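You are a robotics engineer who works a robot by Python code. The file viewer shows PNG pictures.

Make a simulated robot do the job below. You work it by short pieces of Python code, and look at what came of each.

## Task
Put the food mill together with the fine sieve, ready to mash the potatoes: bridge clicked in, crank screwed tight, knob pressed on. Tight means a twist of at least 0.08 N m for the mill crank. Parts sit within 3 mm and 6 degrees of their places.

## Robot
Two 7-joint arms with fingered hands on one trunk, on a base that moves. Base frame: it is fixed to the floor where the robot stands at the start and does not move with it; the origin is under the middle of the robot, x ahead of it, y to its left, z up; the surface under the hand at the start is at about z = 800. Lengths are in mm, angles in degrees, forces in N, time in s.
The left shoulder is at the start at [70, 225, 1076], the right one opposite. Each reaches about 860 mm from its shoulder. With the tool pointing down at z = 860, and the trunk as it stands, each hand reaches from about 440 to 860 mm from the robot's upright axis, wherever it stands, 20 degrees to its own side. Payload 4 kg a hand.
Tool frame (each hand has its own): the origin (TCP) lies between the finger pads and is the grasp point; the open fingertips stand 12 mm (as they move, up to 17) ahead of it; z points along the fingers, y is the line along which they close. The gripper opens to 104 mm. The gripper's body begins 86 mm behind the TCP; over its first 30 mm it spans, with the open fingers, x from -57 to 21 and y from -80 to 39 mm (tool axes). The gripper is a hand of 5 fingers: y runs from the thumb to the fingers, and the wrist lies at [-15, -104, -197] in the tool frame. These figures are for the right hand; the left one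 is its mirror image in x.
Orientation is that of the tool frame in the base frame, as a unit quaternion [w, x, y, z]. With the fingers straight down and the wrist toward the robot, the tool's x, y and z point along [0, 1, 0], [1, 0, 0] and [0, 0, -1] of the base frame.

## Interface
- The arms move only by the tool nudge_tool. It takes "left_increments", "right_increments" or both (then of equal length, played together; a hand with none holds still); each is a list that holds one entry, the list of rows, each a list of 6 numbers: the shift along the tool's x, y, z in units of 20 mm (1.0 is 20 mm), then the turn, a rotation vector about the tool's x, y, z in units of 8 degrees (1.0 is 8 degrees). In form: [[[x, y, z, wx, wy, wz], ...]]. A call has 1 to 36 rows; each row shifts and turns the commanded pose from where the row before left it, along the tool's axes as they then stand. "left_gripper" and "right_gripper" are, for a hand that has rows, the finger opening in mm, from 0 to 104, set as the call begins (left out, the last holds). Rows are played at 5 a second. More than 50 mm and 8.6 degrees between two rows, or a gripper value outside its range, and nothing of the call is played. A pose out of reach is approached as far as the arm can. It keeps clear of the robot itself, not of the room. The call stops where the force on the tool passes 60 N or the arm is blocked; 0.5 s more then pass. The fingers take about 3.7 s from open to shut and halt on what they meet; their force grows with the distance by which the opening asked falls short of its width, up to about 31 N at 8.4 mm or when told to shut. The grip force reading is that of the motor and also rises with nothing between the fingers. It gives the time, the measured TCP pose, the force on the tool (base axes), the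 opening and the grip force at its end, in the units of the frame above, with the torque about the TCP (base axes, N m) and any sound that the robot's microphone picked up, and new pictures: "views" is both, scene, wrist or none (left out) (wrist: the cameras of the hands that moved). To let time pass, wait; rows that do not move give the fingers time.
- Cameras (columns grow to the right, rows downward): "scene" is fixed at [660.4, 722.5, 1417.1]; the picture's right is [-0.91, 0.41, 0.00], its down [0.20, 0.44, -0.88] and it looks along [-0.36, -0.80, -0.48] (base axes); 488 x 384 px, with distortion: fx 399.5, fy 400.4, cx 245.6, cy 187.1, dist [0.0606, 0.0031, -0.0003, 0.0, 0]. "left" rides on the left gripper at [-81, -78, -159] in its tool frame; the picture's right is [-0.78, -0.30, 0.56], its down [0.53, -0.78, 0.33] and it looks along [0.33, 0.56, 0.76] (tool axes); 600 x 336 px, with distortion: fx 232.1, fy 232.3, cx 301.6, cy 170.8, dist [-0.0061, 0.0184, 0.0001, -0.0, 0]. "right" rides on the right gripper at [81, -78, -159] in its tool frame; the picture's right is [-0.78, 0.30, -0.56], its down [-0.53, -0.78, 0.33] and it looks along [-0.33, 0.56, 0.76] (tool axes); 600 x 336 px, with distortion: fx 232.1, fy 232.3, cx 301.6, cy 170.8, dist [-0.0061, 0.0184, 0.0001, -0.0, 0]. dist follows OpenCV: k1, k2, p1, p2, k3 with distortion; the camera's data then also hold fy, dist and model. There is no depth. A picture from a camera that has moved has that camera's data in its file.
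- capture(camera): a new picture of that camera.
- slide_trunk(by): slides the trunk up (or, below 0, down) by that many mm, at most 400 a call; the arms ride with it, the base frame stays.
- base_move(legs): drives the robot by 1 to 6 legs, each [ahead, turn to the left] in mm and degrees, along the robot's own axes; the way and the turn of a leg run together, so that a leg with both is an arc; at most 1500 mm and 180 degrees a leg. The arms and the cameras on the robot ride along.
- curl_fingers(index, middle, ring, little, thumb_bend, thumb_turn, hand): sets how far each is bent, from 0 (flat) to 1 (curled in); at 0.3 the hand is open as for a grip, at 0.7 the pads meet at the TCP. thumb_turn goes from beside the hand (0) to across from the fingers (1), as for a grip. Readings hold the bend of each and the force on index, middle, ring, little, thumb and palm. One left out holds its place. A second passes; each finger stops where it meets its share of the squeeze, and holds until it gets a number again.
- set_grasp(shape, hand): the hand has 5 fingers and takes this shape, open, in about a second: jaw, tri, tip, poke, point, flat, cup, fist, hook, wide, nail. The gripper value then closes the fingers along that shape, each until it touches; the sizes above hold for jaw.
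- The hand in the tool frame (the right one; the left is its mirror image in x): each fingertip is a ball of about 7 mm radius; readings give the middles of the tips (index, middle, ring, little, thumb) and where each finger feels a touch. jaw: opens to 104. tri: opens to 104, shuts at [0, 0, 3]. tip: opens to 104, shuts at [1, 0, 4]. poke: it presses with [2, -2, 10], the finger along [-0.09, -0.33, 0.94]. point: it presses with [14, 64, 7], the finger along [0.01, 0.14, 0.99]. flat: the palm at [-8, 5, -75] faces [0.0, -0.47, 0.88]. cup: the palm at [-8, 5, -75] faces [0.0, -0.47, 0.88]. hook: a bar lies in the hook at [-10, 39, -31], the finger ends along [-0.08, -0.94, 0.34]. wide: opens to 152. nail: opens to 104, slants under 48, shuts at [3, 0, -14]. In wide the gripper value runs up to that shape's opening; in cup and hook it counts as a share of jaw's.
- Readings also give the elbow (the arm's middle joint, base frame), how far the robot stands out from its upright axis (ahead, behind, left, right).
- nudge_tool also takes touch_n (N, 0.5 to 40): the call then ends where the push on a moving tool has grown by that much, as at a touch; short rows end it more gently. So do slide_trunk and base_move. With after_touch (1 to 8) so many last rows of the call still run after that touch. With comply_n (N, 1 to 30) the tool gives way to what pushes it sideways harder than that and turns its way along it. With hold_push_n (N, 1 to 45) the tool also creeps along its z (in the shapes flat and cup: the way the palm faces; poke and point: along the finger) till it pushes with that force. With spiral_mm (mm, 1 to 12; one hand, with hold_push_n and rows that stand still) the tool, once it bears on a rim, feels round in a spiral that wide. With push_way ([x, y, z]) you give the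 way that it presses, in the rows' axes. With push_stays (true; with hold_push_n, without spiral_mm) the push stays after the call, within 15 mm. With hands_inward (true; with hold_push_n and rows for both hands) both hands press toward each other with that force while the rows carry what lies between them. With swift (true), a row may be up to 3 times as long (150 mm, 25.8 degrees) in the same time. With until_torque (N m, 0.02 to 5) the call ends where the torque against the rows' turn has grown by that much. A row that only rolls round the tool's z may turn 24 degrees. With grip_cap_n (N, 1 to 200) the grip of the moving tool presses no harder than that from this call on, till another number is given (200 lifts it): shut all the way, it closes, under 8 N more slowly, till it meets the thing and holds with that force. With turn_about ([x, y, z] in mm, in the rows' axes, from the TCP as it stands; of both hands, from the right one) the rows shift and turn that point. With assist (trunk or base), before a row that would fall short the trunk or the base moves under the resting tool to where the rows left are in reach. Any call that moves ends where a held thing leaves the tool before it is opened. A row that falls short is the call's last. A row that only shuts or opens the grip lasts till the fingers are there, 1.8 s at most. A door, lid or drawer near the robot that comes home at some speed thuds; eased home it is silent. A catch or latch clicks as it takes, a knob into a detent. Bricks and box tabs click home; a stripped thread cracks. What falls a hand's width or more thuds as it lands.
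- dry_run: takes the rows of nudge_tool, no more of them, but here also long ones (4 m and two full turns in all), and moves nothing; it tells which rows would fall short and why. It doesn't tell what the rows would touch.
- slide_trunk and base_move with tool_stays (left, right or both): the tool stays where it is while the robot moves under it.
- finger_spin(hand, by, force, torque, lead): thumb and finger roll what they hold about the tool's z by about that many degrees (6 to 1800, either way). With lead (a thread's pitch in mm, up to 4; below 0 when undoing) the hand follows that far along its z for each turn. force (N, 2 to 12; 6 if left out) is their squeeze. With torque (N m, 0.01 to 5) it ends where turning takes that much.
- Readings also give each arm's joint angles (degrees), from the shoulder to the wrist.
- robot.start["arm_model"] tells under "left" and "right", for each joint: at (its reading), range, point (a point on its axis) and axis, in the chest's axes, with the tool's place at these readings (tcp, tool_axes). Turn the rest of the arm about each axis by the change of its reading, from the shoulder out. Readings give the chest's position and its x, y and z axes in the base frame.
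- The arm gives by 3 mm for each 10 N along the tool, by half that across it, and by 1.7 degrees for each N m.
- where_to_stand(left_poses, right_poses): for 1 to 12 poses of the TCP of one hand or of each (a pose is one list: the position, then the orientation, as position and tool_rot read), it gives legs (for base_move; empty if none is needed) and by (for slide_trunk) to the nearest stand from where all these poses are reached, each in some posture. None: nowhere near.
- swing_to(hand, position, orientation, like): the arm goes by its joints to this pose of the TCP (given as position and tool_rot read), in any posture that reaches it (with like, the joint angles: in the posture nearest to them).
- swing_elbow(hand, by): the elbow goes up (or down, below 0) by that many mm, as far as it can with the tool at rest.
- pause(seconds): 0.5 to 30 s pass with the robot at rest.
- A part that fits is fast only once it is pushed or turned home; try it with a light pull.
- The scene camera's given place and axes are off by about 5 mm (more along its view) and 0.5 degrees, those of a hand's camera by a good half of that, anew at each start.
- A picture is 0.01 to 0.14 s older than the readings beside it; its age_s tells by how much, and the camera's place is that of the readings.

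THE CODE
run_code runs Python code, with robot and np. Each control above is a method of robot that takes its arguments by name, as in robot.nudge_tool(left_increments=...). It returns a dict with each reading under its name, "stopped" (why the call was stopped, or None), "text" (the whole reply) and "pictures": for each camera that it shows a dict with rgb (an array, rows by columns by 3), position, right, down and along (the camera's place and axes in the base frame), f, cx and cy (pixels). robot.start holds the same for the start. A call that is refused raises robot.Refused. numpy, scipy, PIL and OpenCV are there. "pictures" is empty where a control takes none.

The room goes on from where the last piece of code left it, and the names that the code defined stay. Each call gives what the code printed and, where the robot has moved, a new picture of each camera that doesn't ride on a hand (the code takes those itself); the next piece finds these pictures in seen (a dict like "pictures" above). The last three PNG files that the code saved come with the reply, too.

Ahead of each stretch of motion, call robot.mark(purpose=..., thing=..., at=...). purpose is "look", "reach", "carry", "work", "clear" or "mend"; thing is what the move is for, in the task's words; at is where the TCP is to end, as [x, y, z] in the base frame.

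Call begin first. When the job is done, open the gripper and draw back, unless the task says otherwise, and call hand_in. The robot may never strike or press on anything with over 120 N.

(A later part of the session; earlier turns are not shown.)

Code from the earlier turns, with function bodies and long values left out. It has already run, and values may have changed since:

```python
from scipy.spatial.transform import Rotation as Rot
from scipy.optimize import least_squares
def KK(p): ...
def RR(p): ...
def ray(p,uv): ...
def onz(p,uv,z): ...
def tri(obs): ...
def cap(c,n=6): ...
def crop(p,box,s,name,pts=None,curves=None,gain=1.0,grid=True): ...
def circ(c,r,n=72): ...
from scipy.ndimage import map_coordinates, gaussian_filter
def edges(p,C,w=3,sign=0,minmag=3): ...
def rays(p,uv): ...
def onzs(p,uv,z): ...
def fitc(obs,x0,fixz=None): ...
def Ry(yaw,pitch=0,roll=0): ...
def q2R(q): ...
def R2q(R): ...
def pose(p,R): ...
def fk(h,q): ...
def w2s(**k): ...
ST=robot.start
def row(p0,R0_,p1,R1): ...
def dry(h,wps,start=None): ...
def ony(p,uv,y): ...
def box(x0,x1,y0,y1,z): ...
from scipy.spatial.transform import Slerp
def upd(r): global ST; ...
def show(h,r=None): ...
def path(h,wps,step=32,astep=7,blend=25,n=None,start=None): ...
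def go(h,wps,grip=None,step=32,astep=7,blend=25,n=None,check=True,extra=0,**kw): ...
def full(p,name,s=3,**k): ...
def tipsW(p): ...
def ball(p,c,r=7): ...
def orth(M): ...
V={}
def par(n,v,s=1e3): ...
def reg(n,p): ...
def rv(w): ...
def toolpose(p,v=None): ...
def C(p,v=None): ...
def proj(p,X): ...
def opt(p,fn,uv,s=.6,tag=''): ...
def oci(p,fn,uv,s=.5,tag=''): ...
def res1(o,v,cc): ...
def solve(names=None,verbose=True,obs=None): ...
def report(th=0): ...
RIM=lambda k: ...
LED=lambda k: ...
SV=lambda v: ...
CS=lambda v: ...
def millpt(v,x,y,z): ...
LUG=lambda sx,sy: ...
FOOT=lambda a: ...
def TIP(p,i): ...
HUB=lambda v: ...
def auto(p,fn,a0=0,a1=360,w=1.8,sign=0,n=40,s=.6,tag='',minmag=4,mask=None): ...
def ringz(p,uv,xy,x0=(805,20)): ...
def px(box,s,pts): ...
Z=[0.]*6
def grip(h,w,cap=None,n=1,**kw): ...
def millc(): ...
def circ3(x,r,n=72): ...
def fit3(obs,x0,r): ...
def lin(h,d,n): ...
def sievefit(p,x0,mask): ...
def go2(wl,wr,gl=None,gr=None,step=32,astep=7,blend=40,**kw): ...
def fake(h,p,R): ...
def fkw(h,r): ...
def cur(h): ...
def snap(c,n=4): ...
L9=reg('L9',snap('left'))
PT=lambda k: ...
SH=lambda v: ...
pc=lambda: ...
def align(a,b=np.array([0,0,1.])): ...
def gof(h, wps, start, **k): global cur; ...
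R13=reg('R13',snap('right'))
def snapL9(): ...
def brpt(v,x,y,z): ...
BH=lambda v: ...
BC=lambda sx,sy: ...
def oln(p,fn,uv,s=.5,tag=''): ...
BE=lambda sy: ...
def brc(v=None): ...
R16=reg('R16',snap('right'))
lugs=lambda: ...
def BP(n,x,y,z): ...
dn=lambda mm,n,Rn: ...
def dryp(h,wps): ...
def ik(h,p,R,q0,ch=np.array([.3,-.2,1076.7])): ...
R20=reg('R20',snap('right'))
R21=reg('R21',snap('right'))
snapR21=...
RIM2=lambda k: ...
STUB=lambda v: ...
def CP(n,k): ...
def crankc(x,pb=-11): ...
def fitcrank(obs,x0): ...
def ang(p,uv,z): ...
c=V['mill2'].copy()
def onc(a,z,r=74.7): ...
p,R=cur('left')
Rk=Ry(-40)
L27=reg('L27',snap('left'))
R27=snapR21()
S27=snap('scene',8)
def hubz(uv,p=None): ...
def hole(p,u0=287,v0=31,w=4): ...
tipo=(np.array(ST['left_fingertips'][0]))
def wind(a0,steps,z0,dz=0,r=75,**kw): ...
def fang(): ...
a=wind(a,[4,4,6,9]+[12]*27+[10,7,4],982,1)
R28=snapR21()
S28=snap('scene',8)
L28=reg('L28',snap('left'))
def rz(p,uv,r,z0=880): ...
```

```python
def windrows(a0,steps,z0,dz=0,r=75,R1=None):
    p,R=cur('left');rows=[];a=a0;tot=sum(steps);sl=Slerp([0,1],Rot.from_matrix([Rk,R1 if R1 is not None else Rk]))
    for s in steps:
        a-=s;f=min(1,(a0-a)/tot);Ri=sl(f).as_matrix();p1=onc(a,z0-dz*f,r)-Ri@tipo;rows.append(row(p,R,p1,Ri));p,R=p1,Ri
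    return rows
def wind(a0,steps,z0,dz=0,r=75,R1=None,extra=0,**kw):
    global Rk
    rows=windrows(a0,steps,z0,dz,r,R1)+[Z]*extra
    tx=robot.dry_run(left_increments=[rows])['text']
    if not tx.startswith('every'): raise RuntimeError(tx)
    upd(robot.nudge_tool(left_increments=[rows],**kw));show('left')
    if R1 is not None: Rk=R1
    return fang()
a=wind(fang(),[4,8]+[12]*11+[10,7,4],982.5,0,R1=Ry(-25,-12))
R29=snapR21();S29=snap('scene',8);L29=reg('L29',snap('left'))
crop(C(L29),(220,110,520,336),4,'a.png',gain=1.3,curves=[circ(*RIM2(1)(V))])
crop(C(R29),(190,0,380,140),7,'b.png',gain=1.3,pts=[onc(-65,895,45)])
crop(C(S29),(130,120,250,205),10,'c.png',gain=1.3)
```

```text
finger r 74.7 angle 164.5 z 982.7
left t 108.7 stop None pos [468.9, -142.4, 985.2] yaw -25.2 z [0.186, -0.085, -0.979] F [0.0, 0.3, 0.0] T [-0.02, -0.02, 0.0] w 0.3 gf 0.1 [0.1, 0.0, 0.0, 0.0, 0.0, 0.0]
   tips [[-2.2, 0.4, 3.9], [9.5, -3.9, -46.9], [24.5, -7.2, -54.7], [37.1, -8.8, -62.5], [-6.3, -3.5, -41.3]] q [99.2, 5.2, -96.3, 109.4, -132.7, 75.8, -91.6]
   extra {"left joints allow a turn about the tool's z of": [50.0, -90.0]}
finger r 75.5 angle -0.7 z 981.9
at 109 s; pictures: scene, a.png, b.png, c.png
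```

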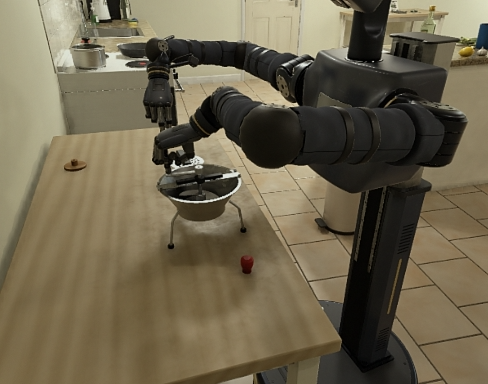

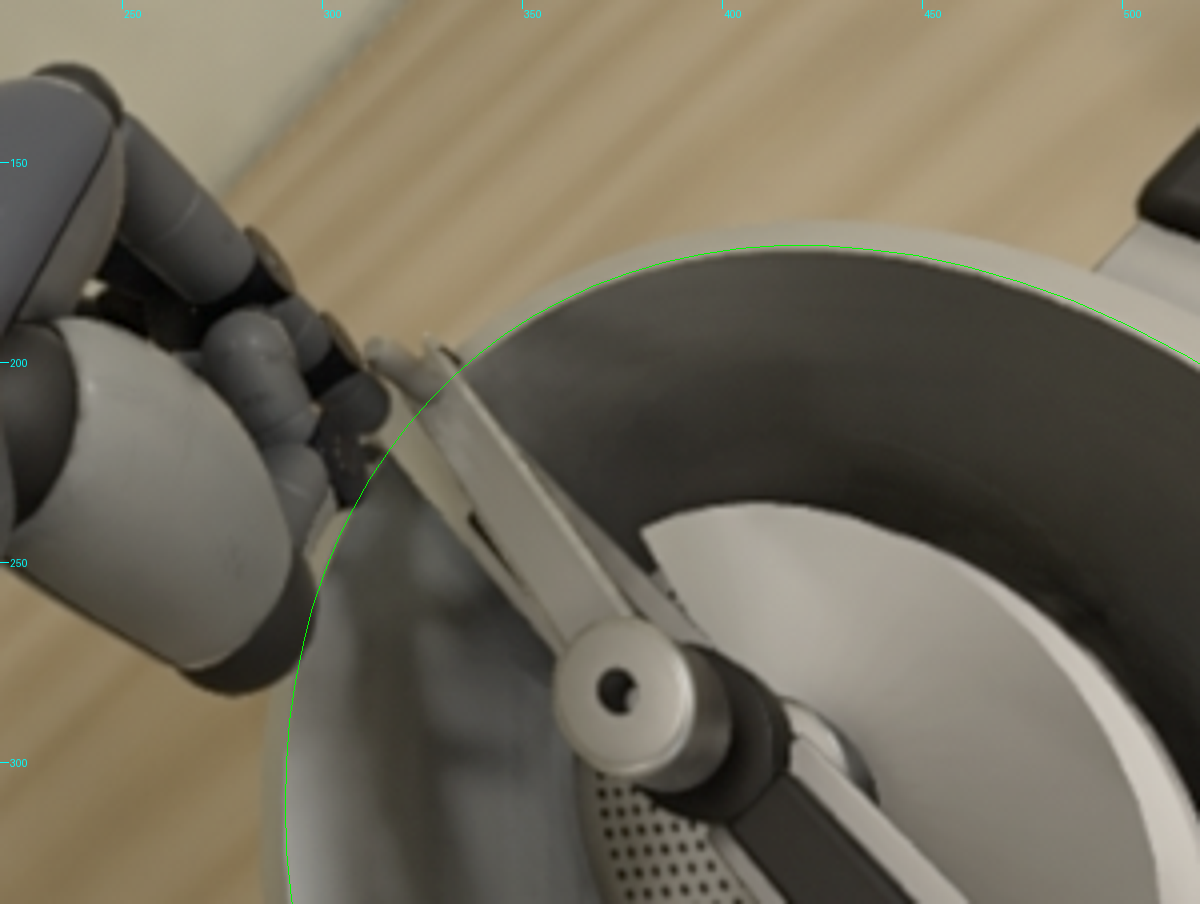

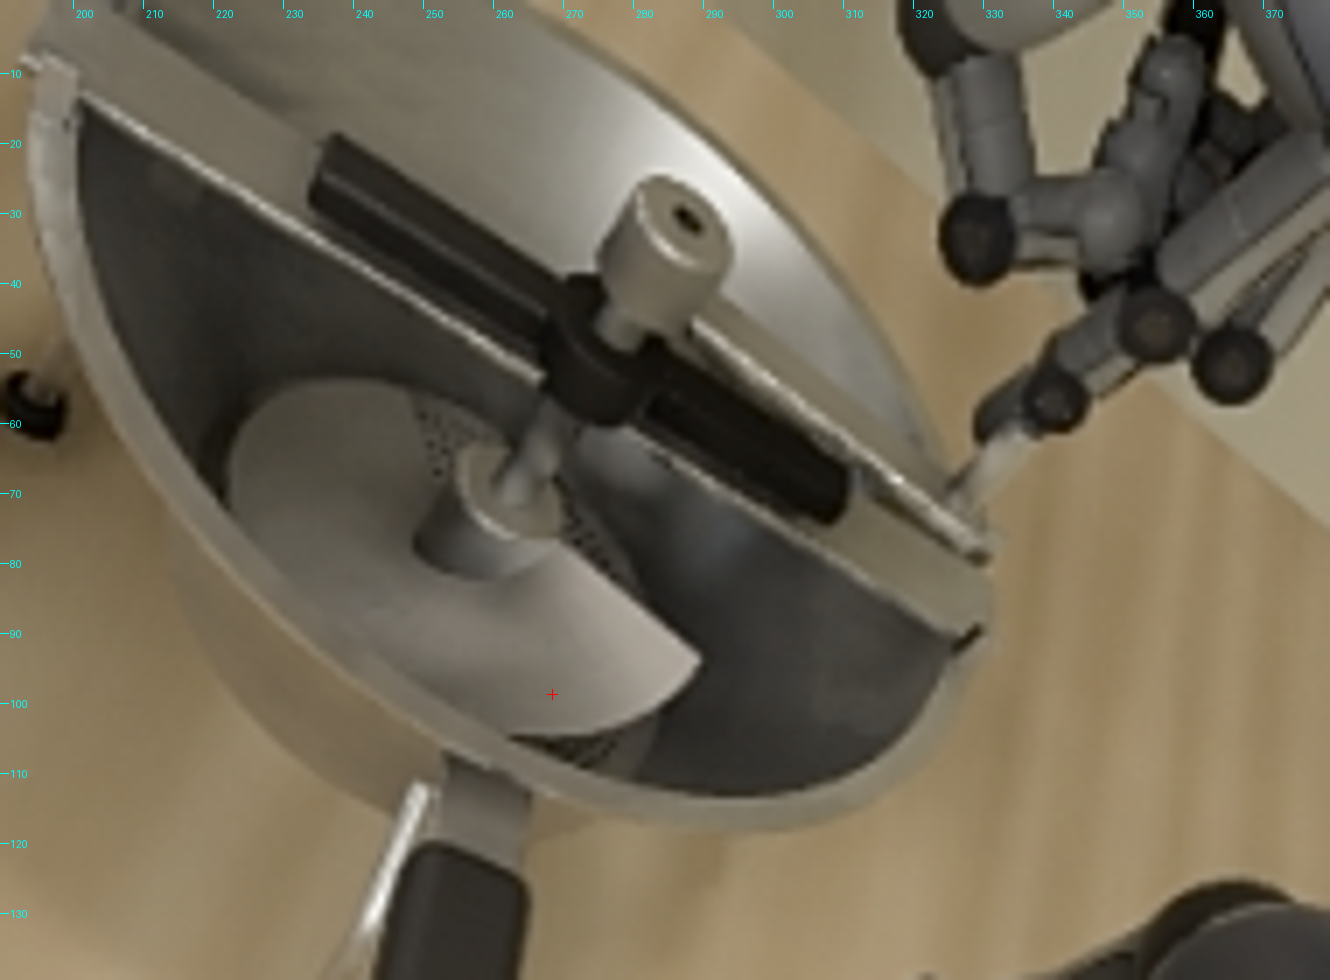

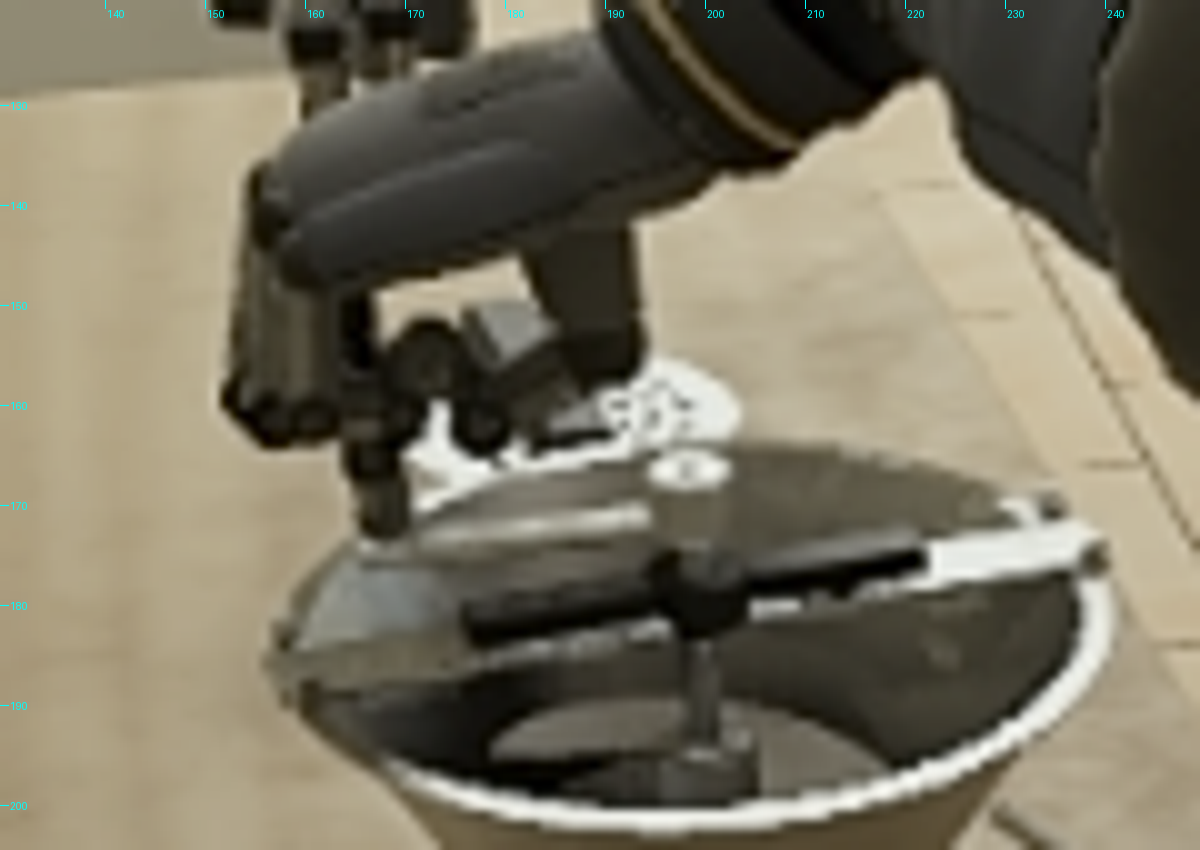

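```python
print('high tip',tri([(C(R21),(289.7,93.8)),(C(L29),(379.5,241.2))]),rz(R21,(289.7,93.8),55,900))
for uv in [(281,101.5),(270,104.3),(262,104)]: print(rz(R21,uv,55,895))
robot.mark(purpose='reach',thing='mill paddle',at=[478,-279,904])
r=upd(robot.curl_fingers(index=0,middle=1,hand='right'));show('right');print(ST['right_bend'])
R30=snapR21();S30=snap('scene',8)
full(C(R30),'a.png',gain=1.3,curves=[ball(C(R30),tipsW(R30)[0],6.5)])
crop(C(S30),(120,50,220,150),9,'c.png',gain=1.5)
```

```text
high tip (array([ 445.41, -161.19,  902.04]), [0.3217413640925444, 0.3217413640927691]) (np.float64(901.0985811934567), (np.float64(55.000000001612776), np.float64(-17.678821958030127)))
(np.float64(899.2159856948776), (np.float64(55.000000000000576), np.float64(-44.862214298976866)))
(np.float64(895.2085037649198), (np.float64(55.00000000058492), np.float64(-65.55402942520922)))
(np.float64(892.7319173634154), (np.float64(54.999999999999986), np.float64(-78.61923006390646)))
right t 110.0 stop None pos [410.0, -385.9, 1000.7] yaw 71.9 z [-0.003, -0.004, -1.0] F [-0.6, -0.7, -0.1] T [0.02, -0.02, 0.0] w 84.9 gf 0.1 [0.1, 0.1, 0.0, 0.0, 0.1, 0.0]
   tips [[9.3, 70.2, -3.8], [-10.2, -7.9, -15.8], [-25.3, -7.2, -56.7], [-36.8, -8.2, -62.4], [-0.5, -28.5, 3.1]] q [-17.0, 90.8, 25.3, 105.7, 123.5, -77.0, -57.2]
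   extra {'left_mean force': [-0.04, 0.03, 0.04], 'right_mean force': [0.16, -0.02, -0.04]}
[0.22, 0.79, 0.95, 0.96, 0.54, 1.0]
at 110 s; pictures: scene, a.png, c.png
```

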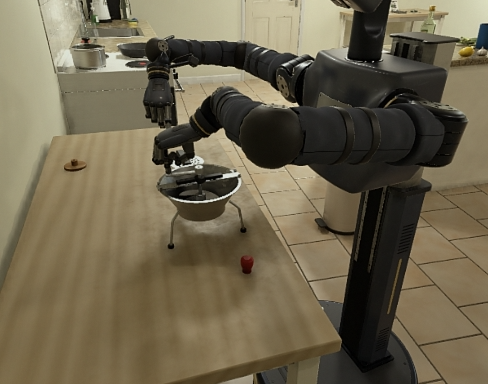

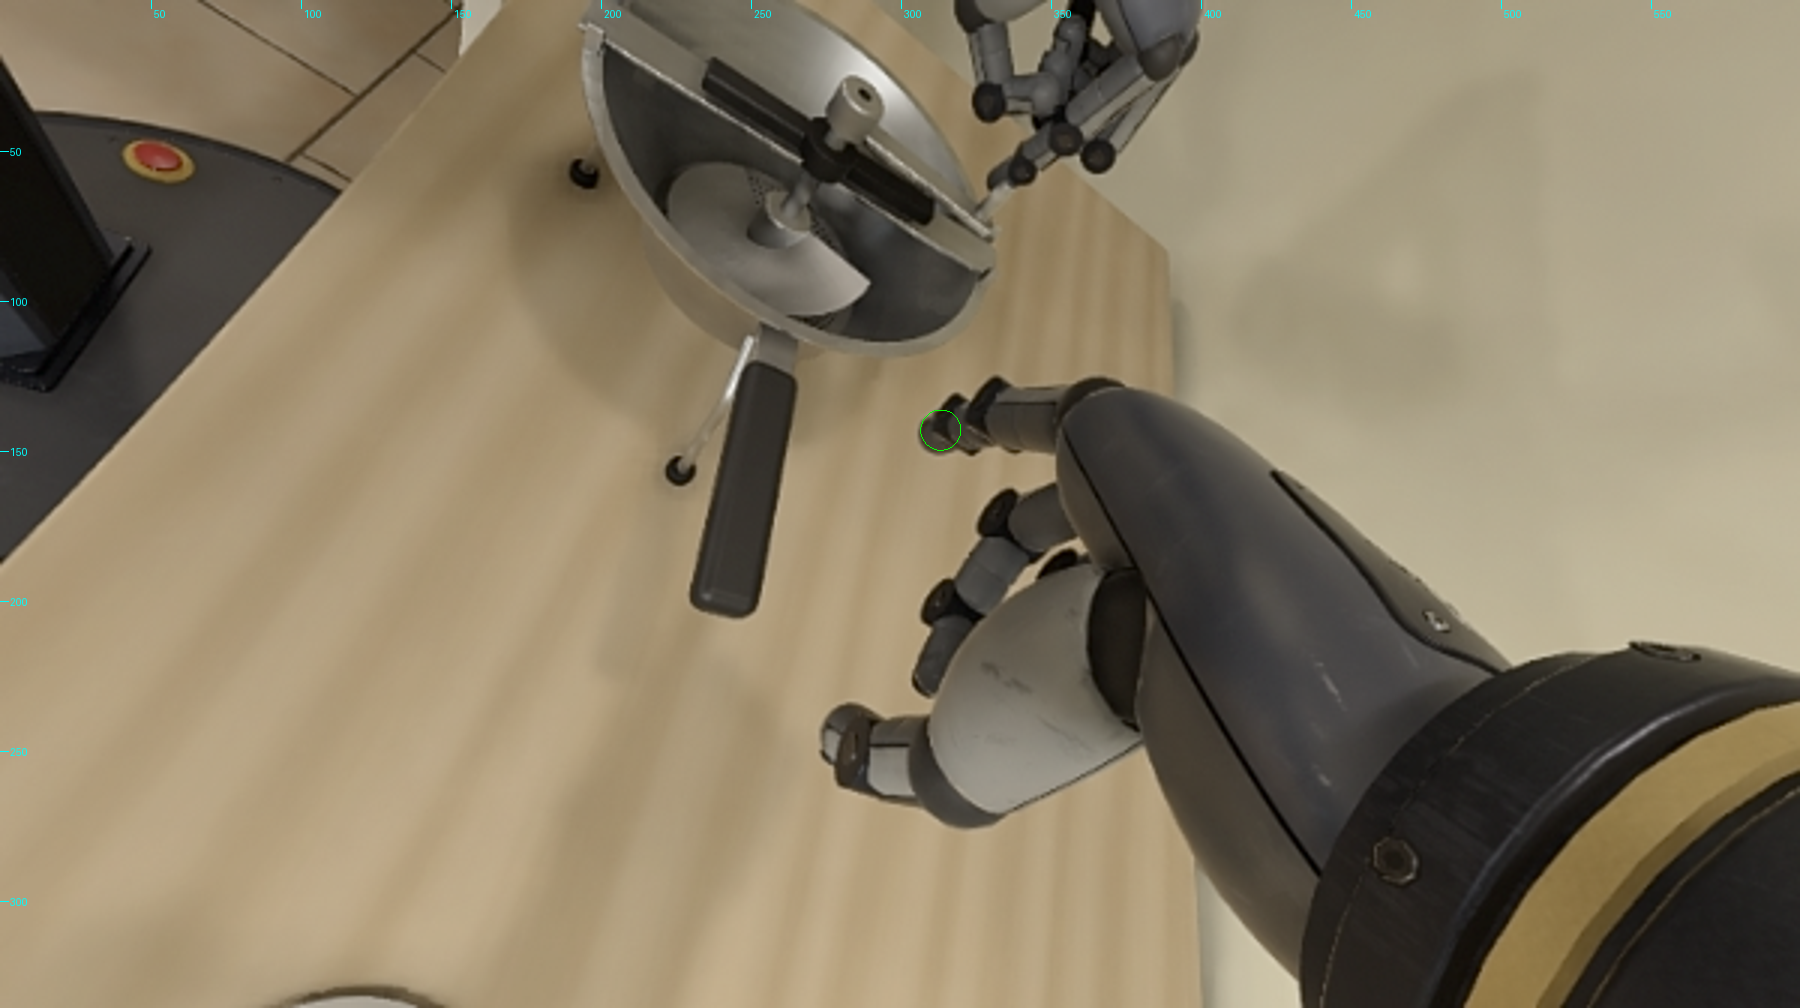

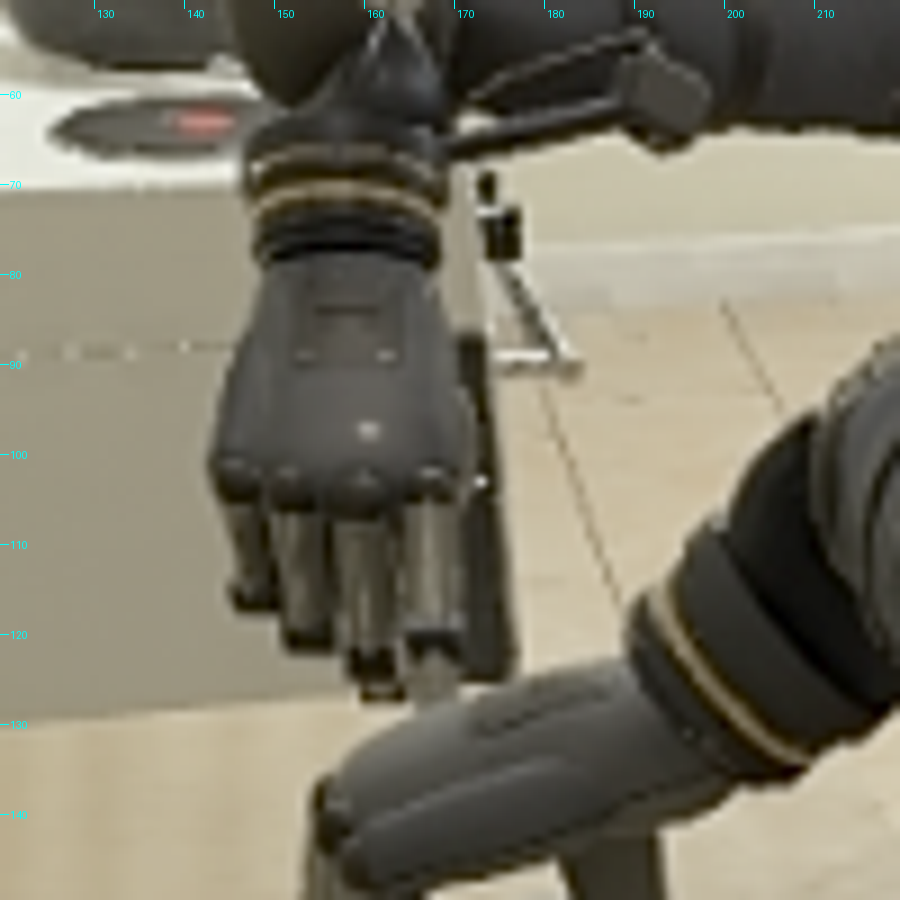

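```python
th=-62;Rr=Ry(th+180,17,0);d=Rr@np.array([0,.88,.47]);tp=onc(th,902,45)-Rr@np.array([16,106,-30])
go('right',[(tp-85*d+[0,0,12],Rr)],step=14,astep=5)
print(ST['right_bend'])
def snapL29():
    q=snap('left');q['name']='L29';q['tcp']=L29['tcp'];q['R']=L29['R'];return q
R31=reg('R31',snap('right'));S31=snap('scene',8);L31=snapL29()
full(C(R31),'a.png',gain=1.3,curves=[ball(C(R31),tipsW(R31)[0],6.5),circ(*RIM2(1)(V))])
full(C(L31),'b.png',gain=1.3,curves=[ball(C(L31),t_,6.5) for t_ in tipsW(R31)])
```

```text
right t 112.9 stop None pos [508.7, -326.0, 973.7] yaw 118.0 z [0.135, -0.256, -0.957] F [-0.3, -0.5, 0.4] T [-0.03, -0.02, 0.02] w 112.8 gf 0.0 [0.0, 0.0, 0.0, 0.1, 0.0, 0.0]
   tips [[12.5, 96.1, -24.8], [-9.7, -7.4, -57.0], [-25.3, -7.2, -56.7], [-36.8, -8.2, -62.4], [-0.5, -28.5, 3.1]] q [-51.1, 132.9, 37.8, 87.0, 138.7, -74.6, -100.7]
   extra {"right joints allow a turn about the tool's z of": [80.0, -100.0]}
[0.0, 1.0, 0.95, 0.96, 0.58, 0.99]
fk differs [-0.99  1.36  2.82]
at 113 s; pictures: scene, a.png, b.png
```

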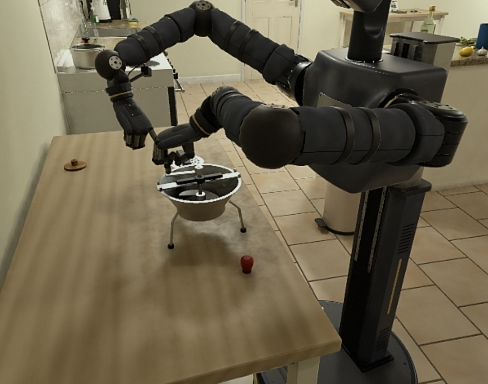

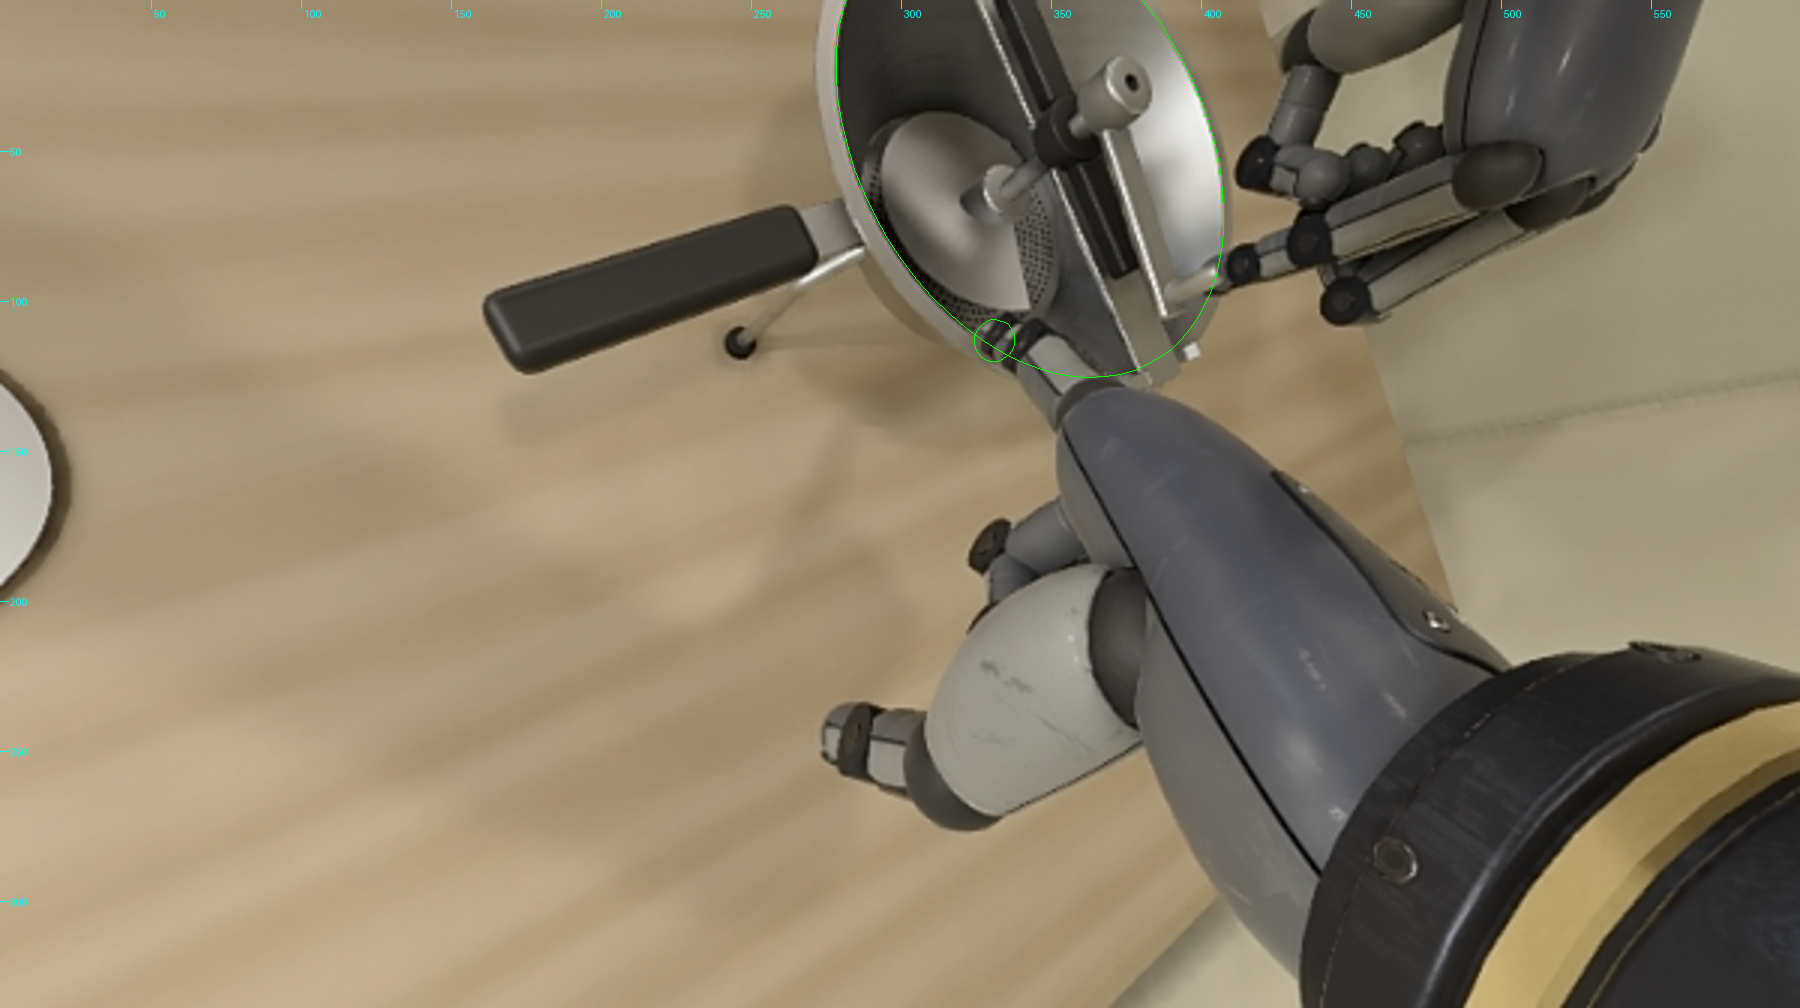

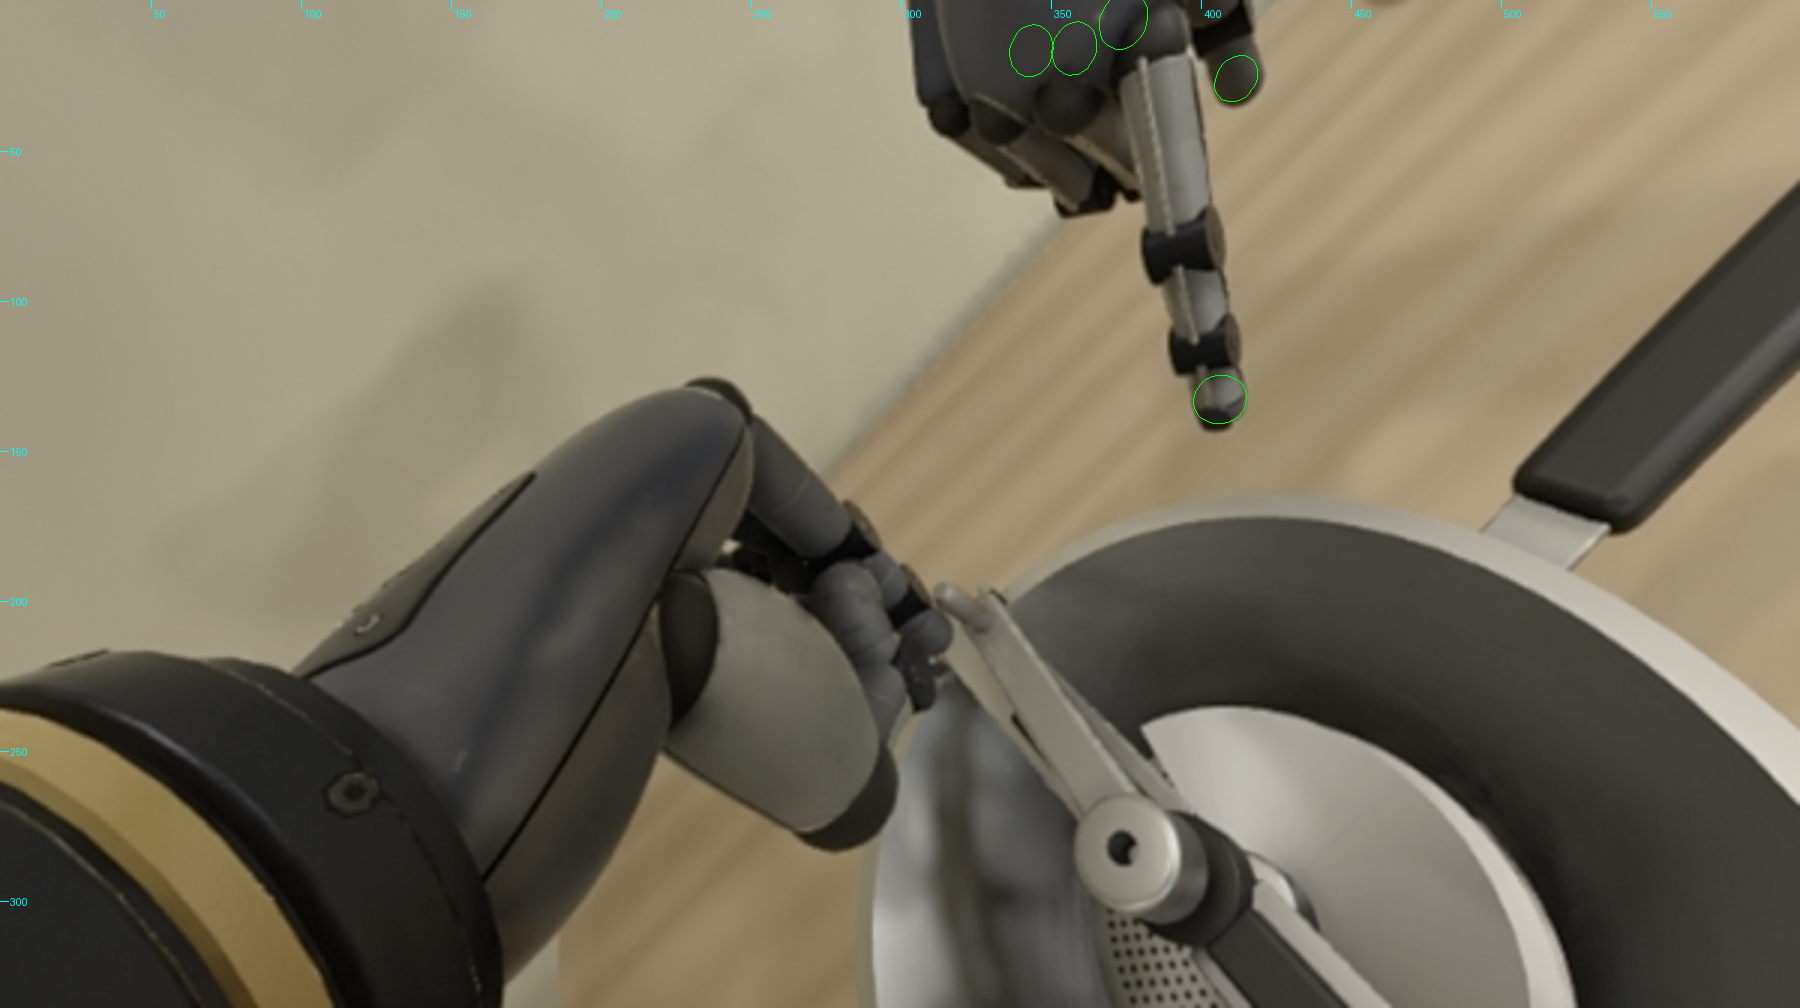

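```python
crop(C(L31),(330,0,440,155),8,'a.png',gain=1.6)
crop(C(R31),(305,90,400,215),9,'b.png',gain=1.6)
crop(C(S31),(110,105,185,185),13,'c.png',gain=1.8)
```

```text
at 113 s; pictures: a.png, b.png, c.png
```

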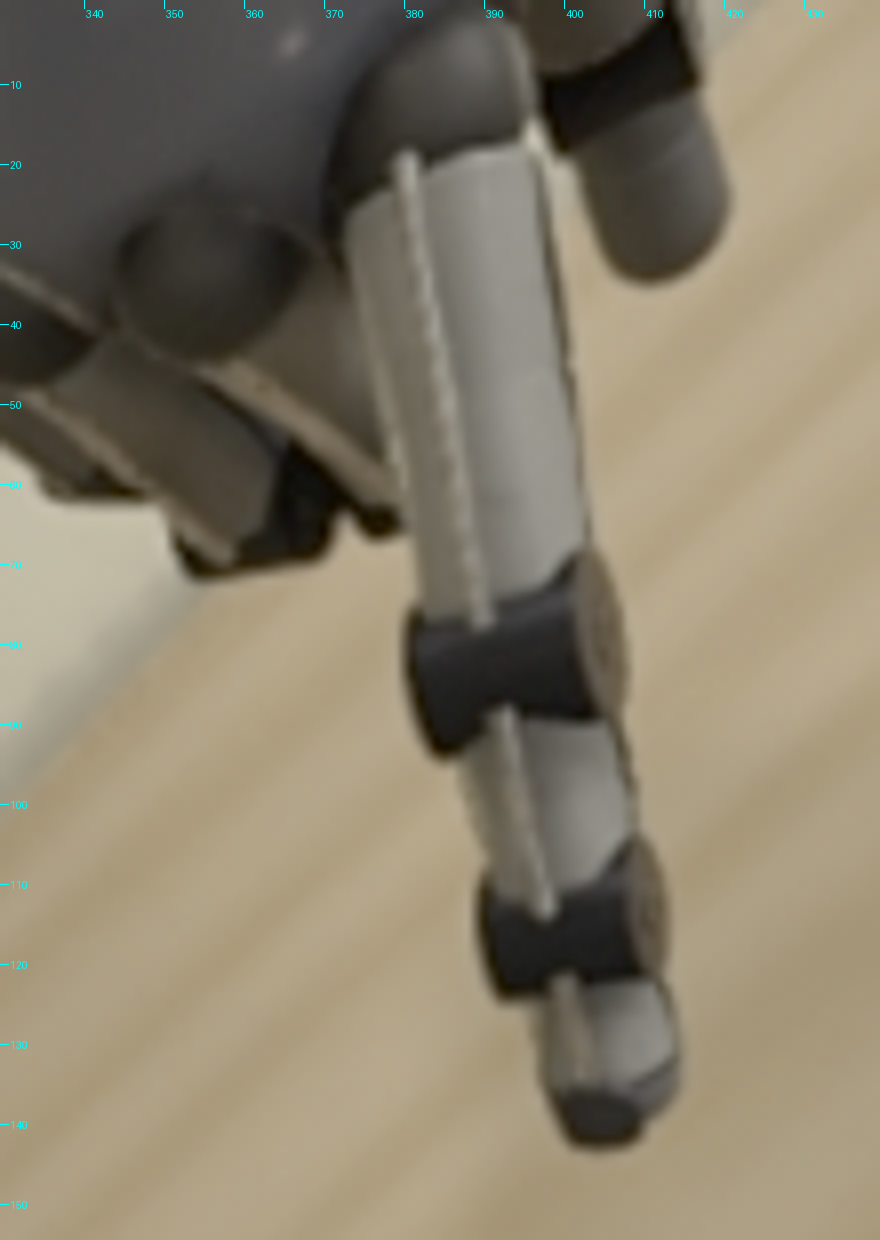

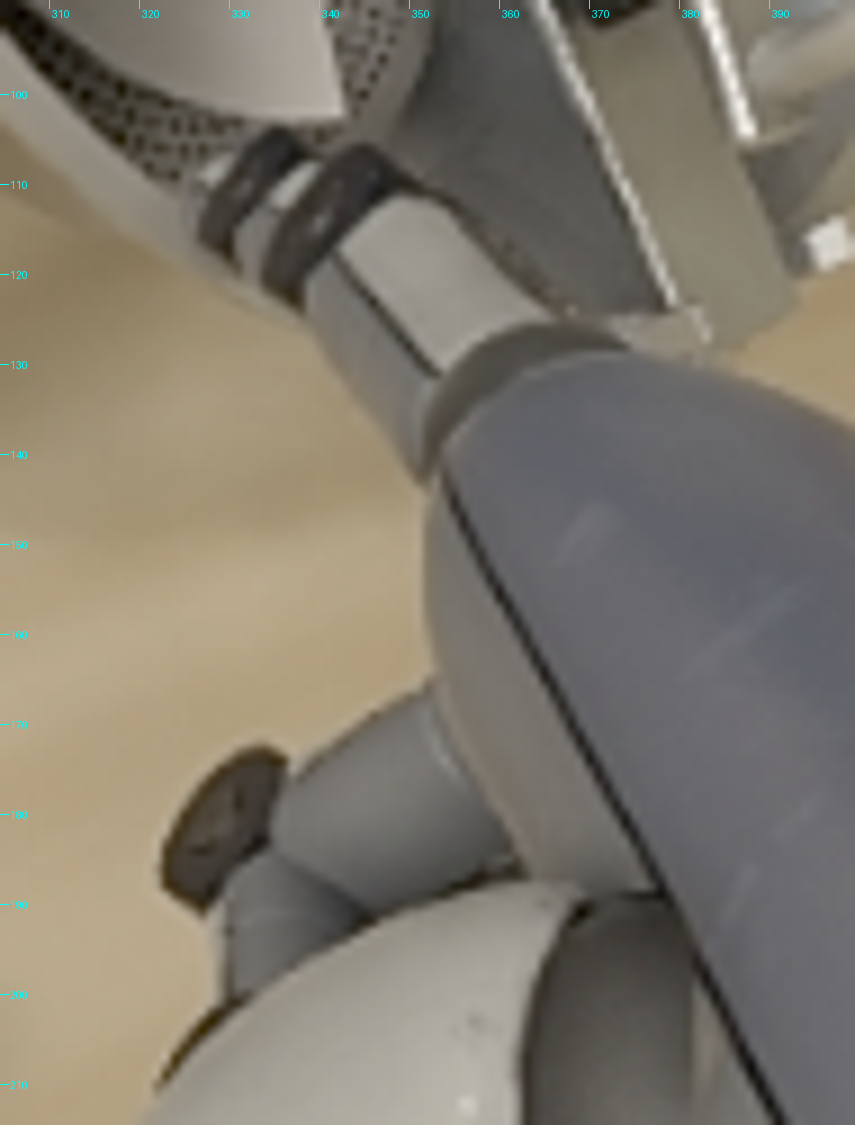

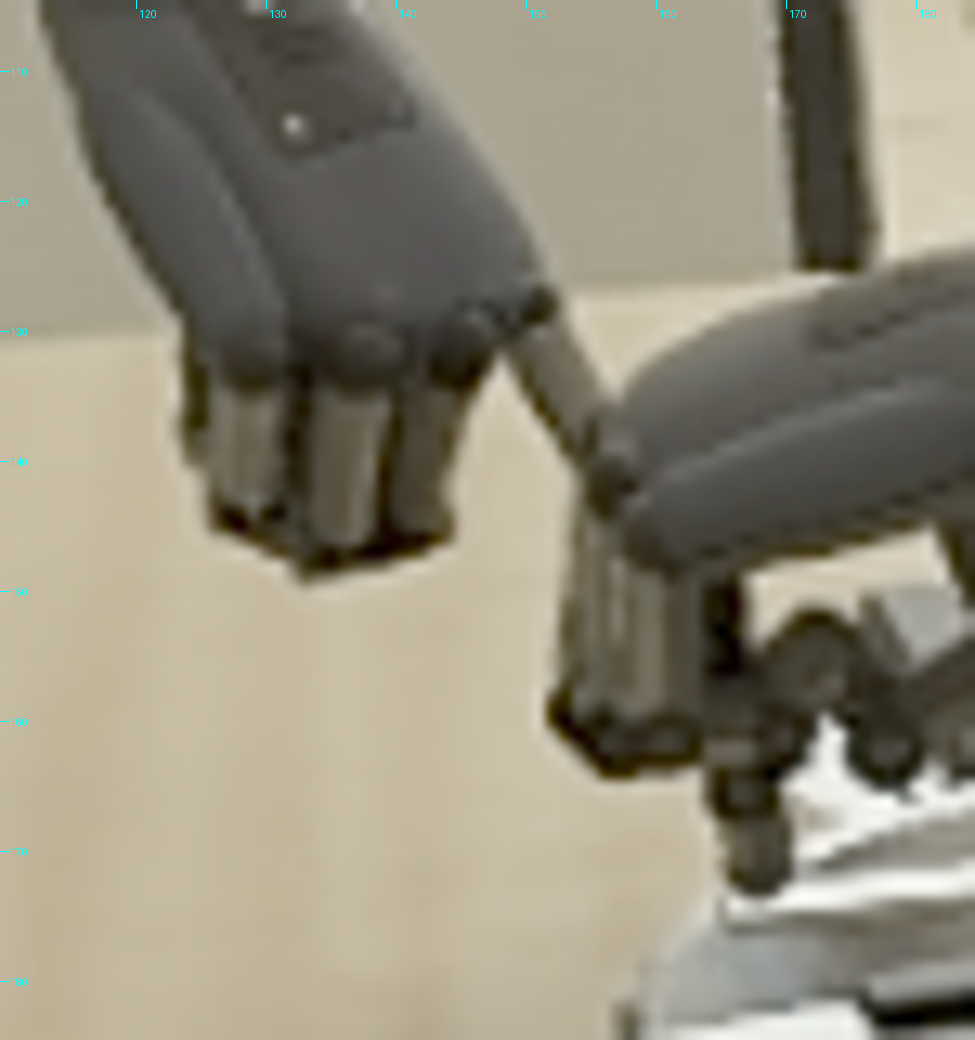

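```python
auto(L29,RIM2(1),sign=1,tag='rimin',mask=lambda u,v:(u>345 and v<250),n=90,w=2.5)
auto(R31,RIM2(1),sign=1,tag='rimin',mask=lambda u,v:(u<318),n=70,w=2.5)
solve(names=['d_L29','d_R31'])
t,R=toolpose(R31)
for n,a_,b_ in [('PIP',(404.7,79.5),(340,114)),('DIP',(410.3,113.5),(332.3,111.3)),('tip',(406,132.5),(331,113.5))]:
    X,e=tri([(C(L29),a_),(C(R31),b_)]);print(n,R.T@(X-t),e,np.linalg.norm(X-C(L29)['position']))
X,e=tri([(C(L29),(383.5,17)),(C(R31),(366.5,141)),(C(S31),(149.5,128.5))]);print('MCP',R.T@(X-t),e)
X,e=tri([(C(R31),(329.3,181.3)),(C(S31),(144,143.5))]);print('midPIP',R.T@(X-t),e)
q=C(R31);dd=R.T@ray(q,(329.3,181.3));o=R.T@(q['position']-t);print(o+dd*(-1-o[0])/dd[0])
```

```text
d_L29 [ 0.31 -0.61  0.35 -0.05 -0.01  0.04] +- [0.26 0.26 0.39 0.1  0.1  0.1 ]
d_R31 [-0.13  0.2   0.19  0.02  0.02  0.  ] +- [0.35 0.31 0.37 0.1  0.1  0.08]
PIP [ 19.05  65.36 -53.14] [0.21328427922974275, 0.21328427922975965] 194.82264454510673
DIP [ 18.09  84.26 -36.04] [0.5869529607938659, 0.5869529607939151] 200.47370474150023
tip [ 12.52  95.1  -25.17] [0.023675254616936158, 0.023675254617051406] 207.61947436198736
MCP [ 10.18  27.74 -78.3 ] [1.2887210550964214, 1.0426202150753843, 0.7646604399099981]
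midPIP [ -0.81  21.97 -32.07] [1.7983440298697657, 1.7983440298699107]
[ -1.    19.35 -33.8 ]
at 113 s; pictures: none, as the robot has not moved
```

```python
FI=np.array([[10.5,28,-78,9.5],[11.5,65.4,-53,8.2],[12,84.3,-36,7.3],[12.5,95.5,-25,6.5]])
FM=np.array([[-8,31,-76,9.5],[-8,21,-33,8.5]]);FR=np.array([[-25,28,-77,9.5],[-25,23,-36,8.5]])
def samp(F): return np.concatenate([np.linspace(F[i],F[i+1],20) for i in range(len(F)-1)])
def clear(pitch,rt,zb,th=-58):
    Rr=Ry(th+180,pitch,0);tp=onc(th,zb+7,rt)-Rr@FI[-1,:3];out=[]
    for F in (FI,FM,FR):
        S=samp(F);W=tp+S[:,:3]@Rr.T;r=np.linalg.norm(W[:,:2]-c,axis=1);z=W[:,2]
        out.append((np.hypot(r-np.clip(r,97.7,105),z-939.5)-S[:,3]).min())
        if F is FI: out.append((np.hypot(np.maximum(r-82.5,0),z-np.clip(z,960.5,991))-S[:,3]).min())
    return np.array(out)
for rt in (44,48,51):
    for pitch in (4,6,8,10,12): print(rt,pitch,clear(pitch,rt,896.5))
```

```text
44 4 [ 2.08  6.05 -1.76  3.59]
44 6 [ 4.33  3.71 -2.25  2.86]
44 8 [ 6.57  1.38 -2.67  2.2 ]
44 10 [ 8.81 -0.93 -3.    1.61]
44 12 [11.04 -3.23 -3.25  1.1 ]
48 4 [-0.28  8.58  1.95  7.27]
48 6 [1.86 6.38 1.41 6.51]
48 8 [4.   4.13 0.95 5.81]
48 10 [6.14 1.88 0.57 5.18]
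48 12 [ 8.28 -0.35  0.27  4.62]
51 4 [-2.04 10.48  4.76 10.07]
51 6 [0.01 8.36 4.2  9.29]
51 8 [2.07 6.19 3.72 8.58]
51 10 [4.13 4.02 3.31 7.93]
51 12 [6.18 1.87 2.97 7.33]
at 113 s; pictures: none, as the robot has not moved
```

```python
FL=np.array([[-42,22,-79,9.5],[-42,19,-46,8.]]);BK=[np.array([[x,28,-78,10],[x,-30,-112,14]]) for x in (10,-8,-25,-42)]
LH=np.concatenate([samp(np.array(f,float))[::4] for f in ([[-2,.4,4,6.5],[-4,7,-11,7.3],[-7,26,-31,8.2],[-10.5,28,-78,9.5]],[[8,31,-76,9.5],[8,26,-32,8.5],[9,2,-32,8]],[[25,28,-77,9.5],[25,24,-36,8.5]],[[42,22,-79,9.5],[42,19,-46,8]],[[-6,-3,-41,7],[-8,-22,-27,9],[-8,-42,-50,11]])])
SW=np.concatenate([np.c_[onc(a_,979,75)+(LH[:,:3]-tipo)@Rk.T,LH[:,3]] for a_ in range(-110,1,5)])
from scipy.spatial.distance import cdist
def rpose(x,zb=896.5,th=-58):
    Rr=Ry(th+180+x[0],x[1],0)@rv(np.array([0,.787,.617])*x[2]);return onc(th,zb+7,x[3])-Rr@FI[-1,:3],Rr
def clear2(tp,Rr):
    out=[];lh=[];ck_=[]
    for F in [FI,FM,FR,FL]+BK:
        S=samp(F);W=tp+S[:,:3]@Rr.T;r=np.linalg.norm(W[:,:2]-c,axis=1);z=W[:,2]
        out.append((np.hypot(r-np.clip(r,97.7,105),z-939.5)-S[:,3]).min());ck_.append((np.hypot(np.maximum(r-82.5,0),z-np.clip(z,960.5,991))-S[:,3]).min())
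        lh.append((cdist(W,SW[:,:3])-S[:,3:4]-SW[:,3]).min())
    return np.array([out[0],min(out[1:]),min(ck_),min(lh)])
res=[]
for dy in (-30,-20,-10,0,10,20,30):
    for ro in (-45,-30,-15,0,15,30,45):
        best=max((min(clear2(*rpose((dy,pi,ro,49)))*[1,1,1,.5]),pi) for pi in range(0,13,1))
        res.append((best[0],dy,best[1],ro))
for b in sorted(res)[::-1][:10]: print(b,clear2(*rpose((*b[1:],49))))
```

```text
(np.float64(3.9445048515239503), -10, 10, 45) [ 3.94  4.    4.07 15.93]
(np.float64(3.8738901478762635), 0, 10, 45) [ 3.87  4.14  4.17 16.07]
(np.float64(3.63577769947139), -20, 9, 30) [ 4.06  3.64  3.99 16.01]
(np.float64(3.5716349415363684), -20, 8, 15) [ 3.57  3.69  4.54 16.73]
(np.float64(3.568729604239291), 0, 10, 30) [ 4.49  3.57  3.59 15.54]
(np.float64(3.5366602002055103), -10, 9, 30) [ 3.54  4.15  4.6  16.66]
(np.float64(3.5219106336872414), -10, 9, 15) [ 4.11  3.52  4.05 16.14]
(np.float64(3.422660675156136), -20, 9, 45) [ 3.46  3.42  4.58 16.54]
(np.float64(3.419297616482652), 10, 10, 45) [ 4.29  3.42  3.77 15.68]
(np.float64(3.1068973523394074), -20, 8, 0) [ 4.06  3.11  4.04 16.25]
at 113 s; pictures: none, as the robot has not moved
```

```python
tp,Rr=rpose((-10,9,22,49));d=Rr@np.array([0,.787,.617]);print(tp,clear2(tp,Rr),clear2(tp+[0,0,6],Rr))
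robot.mark(purpose='reach',thing='mill paddle',at=[float(x) for x in tp])
gof('right',[(tp-45*d+[0,0,10],Rr),(tp+[0,0,6],Rr)],toolpose(R31),step=14,astep=5,blend=15)
R32=reg('R32',snap('right'));L32=snapL29()
auto(R32,RIM2(1),sign=1,tag='rimin',mask=lambda u,v:(u<300),n=70,w=2.5);solve(names=['d_R32'])
t,R=toolpose(R32);print(t-tp,clear2(t-[0,0,6],R));w=t+R@FI[-1,:3];print(np.linalg.norm(w[:2]-c),w)
crop(C(R32),(220,0,480,200),5,'a.png',gain=1.3)
crop(C(L32),(290,100,530,336),5,'b.png',gain=1.3)
```

```text
[ 439.07 -282.25  894.46] [ 3.85  3.88  4.3  16.37] [ 8.33  5.7   0.01 12.08]
right t 115.3 stop None pos [440.2, -283.7, 901.2] yaw 98.5 z [-0.228, -0.218, -0.949] F [-0.7, 0.3, -0.4] T [0.01, -0.01, 0.01] w 112.8 gf 0.2 [0.1, 0.0, 0.0, 0.1, 0.1, 0.0]
   tips [[12.5, 96.1, -24.8], [-9.7, -7.4, -57.0], [-25.3, -7.2, -56.7], [-36.8, -8.2, -62.4], [-0.5, -28.5, 3.1]] q [-56.5, 133.1, 31.9, 95.5, 145.7, -63.8, -78.3]
   extra {"right joints allow a turn about the tool's z of": [50.0, -40.0]}
d_R32 [-0.13 -0.3  -0.13  0.   -0.02  0.03] +- [0.29 0.27 0.34 0.1  0.1  0.09]
[ 0.52 -0.93  6.87] [ 3.84  4.84  4.33 16.4 ]
49.911875663507445 [ 419.26 -186.17  910.09]
at 115 s; pictures: scene, a.png, b.png
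```

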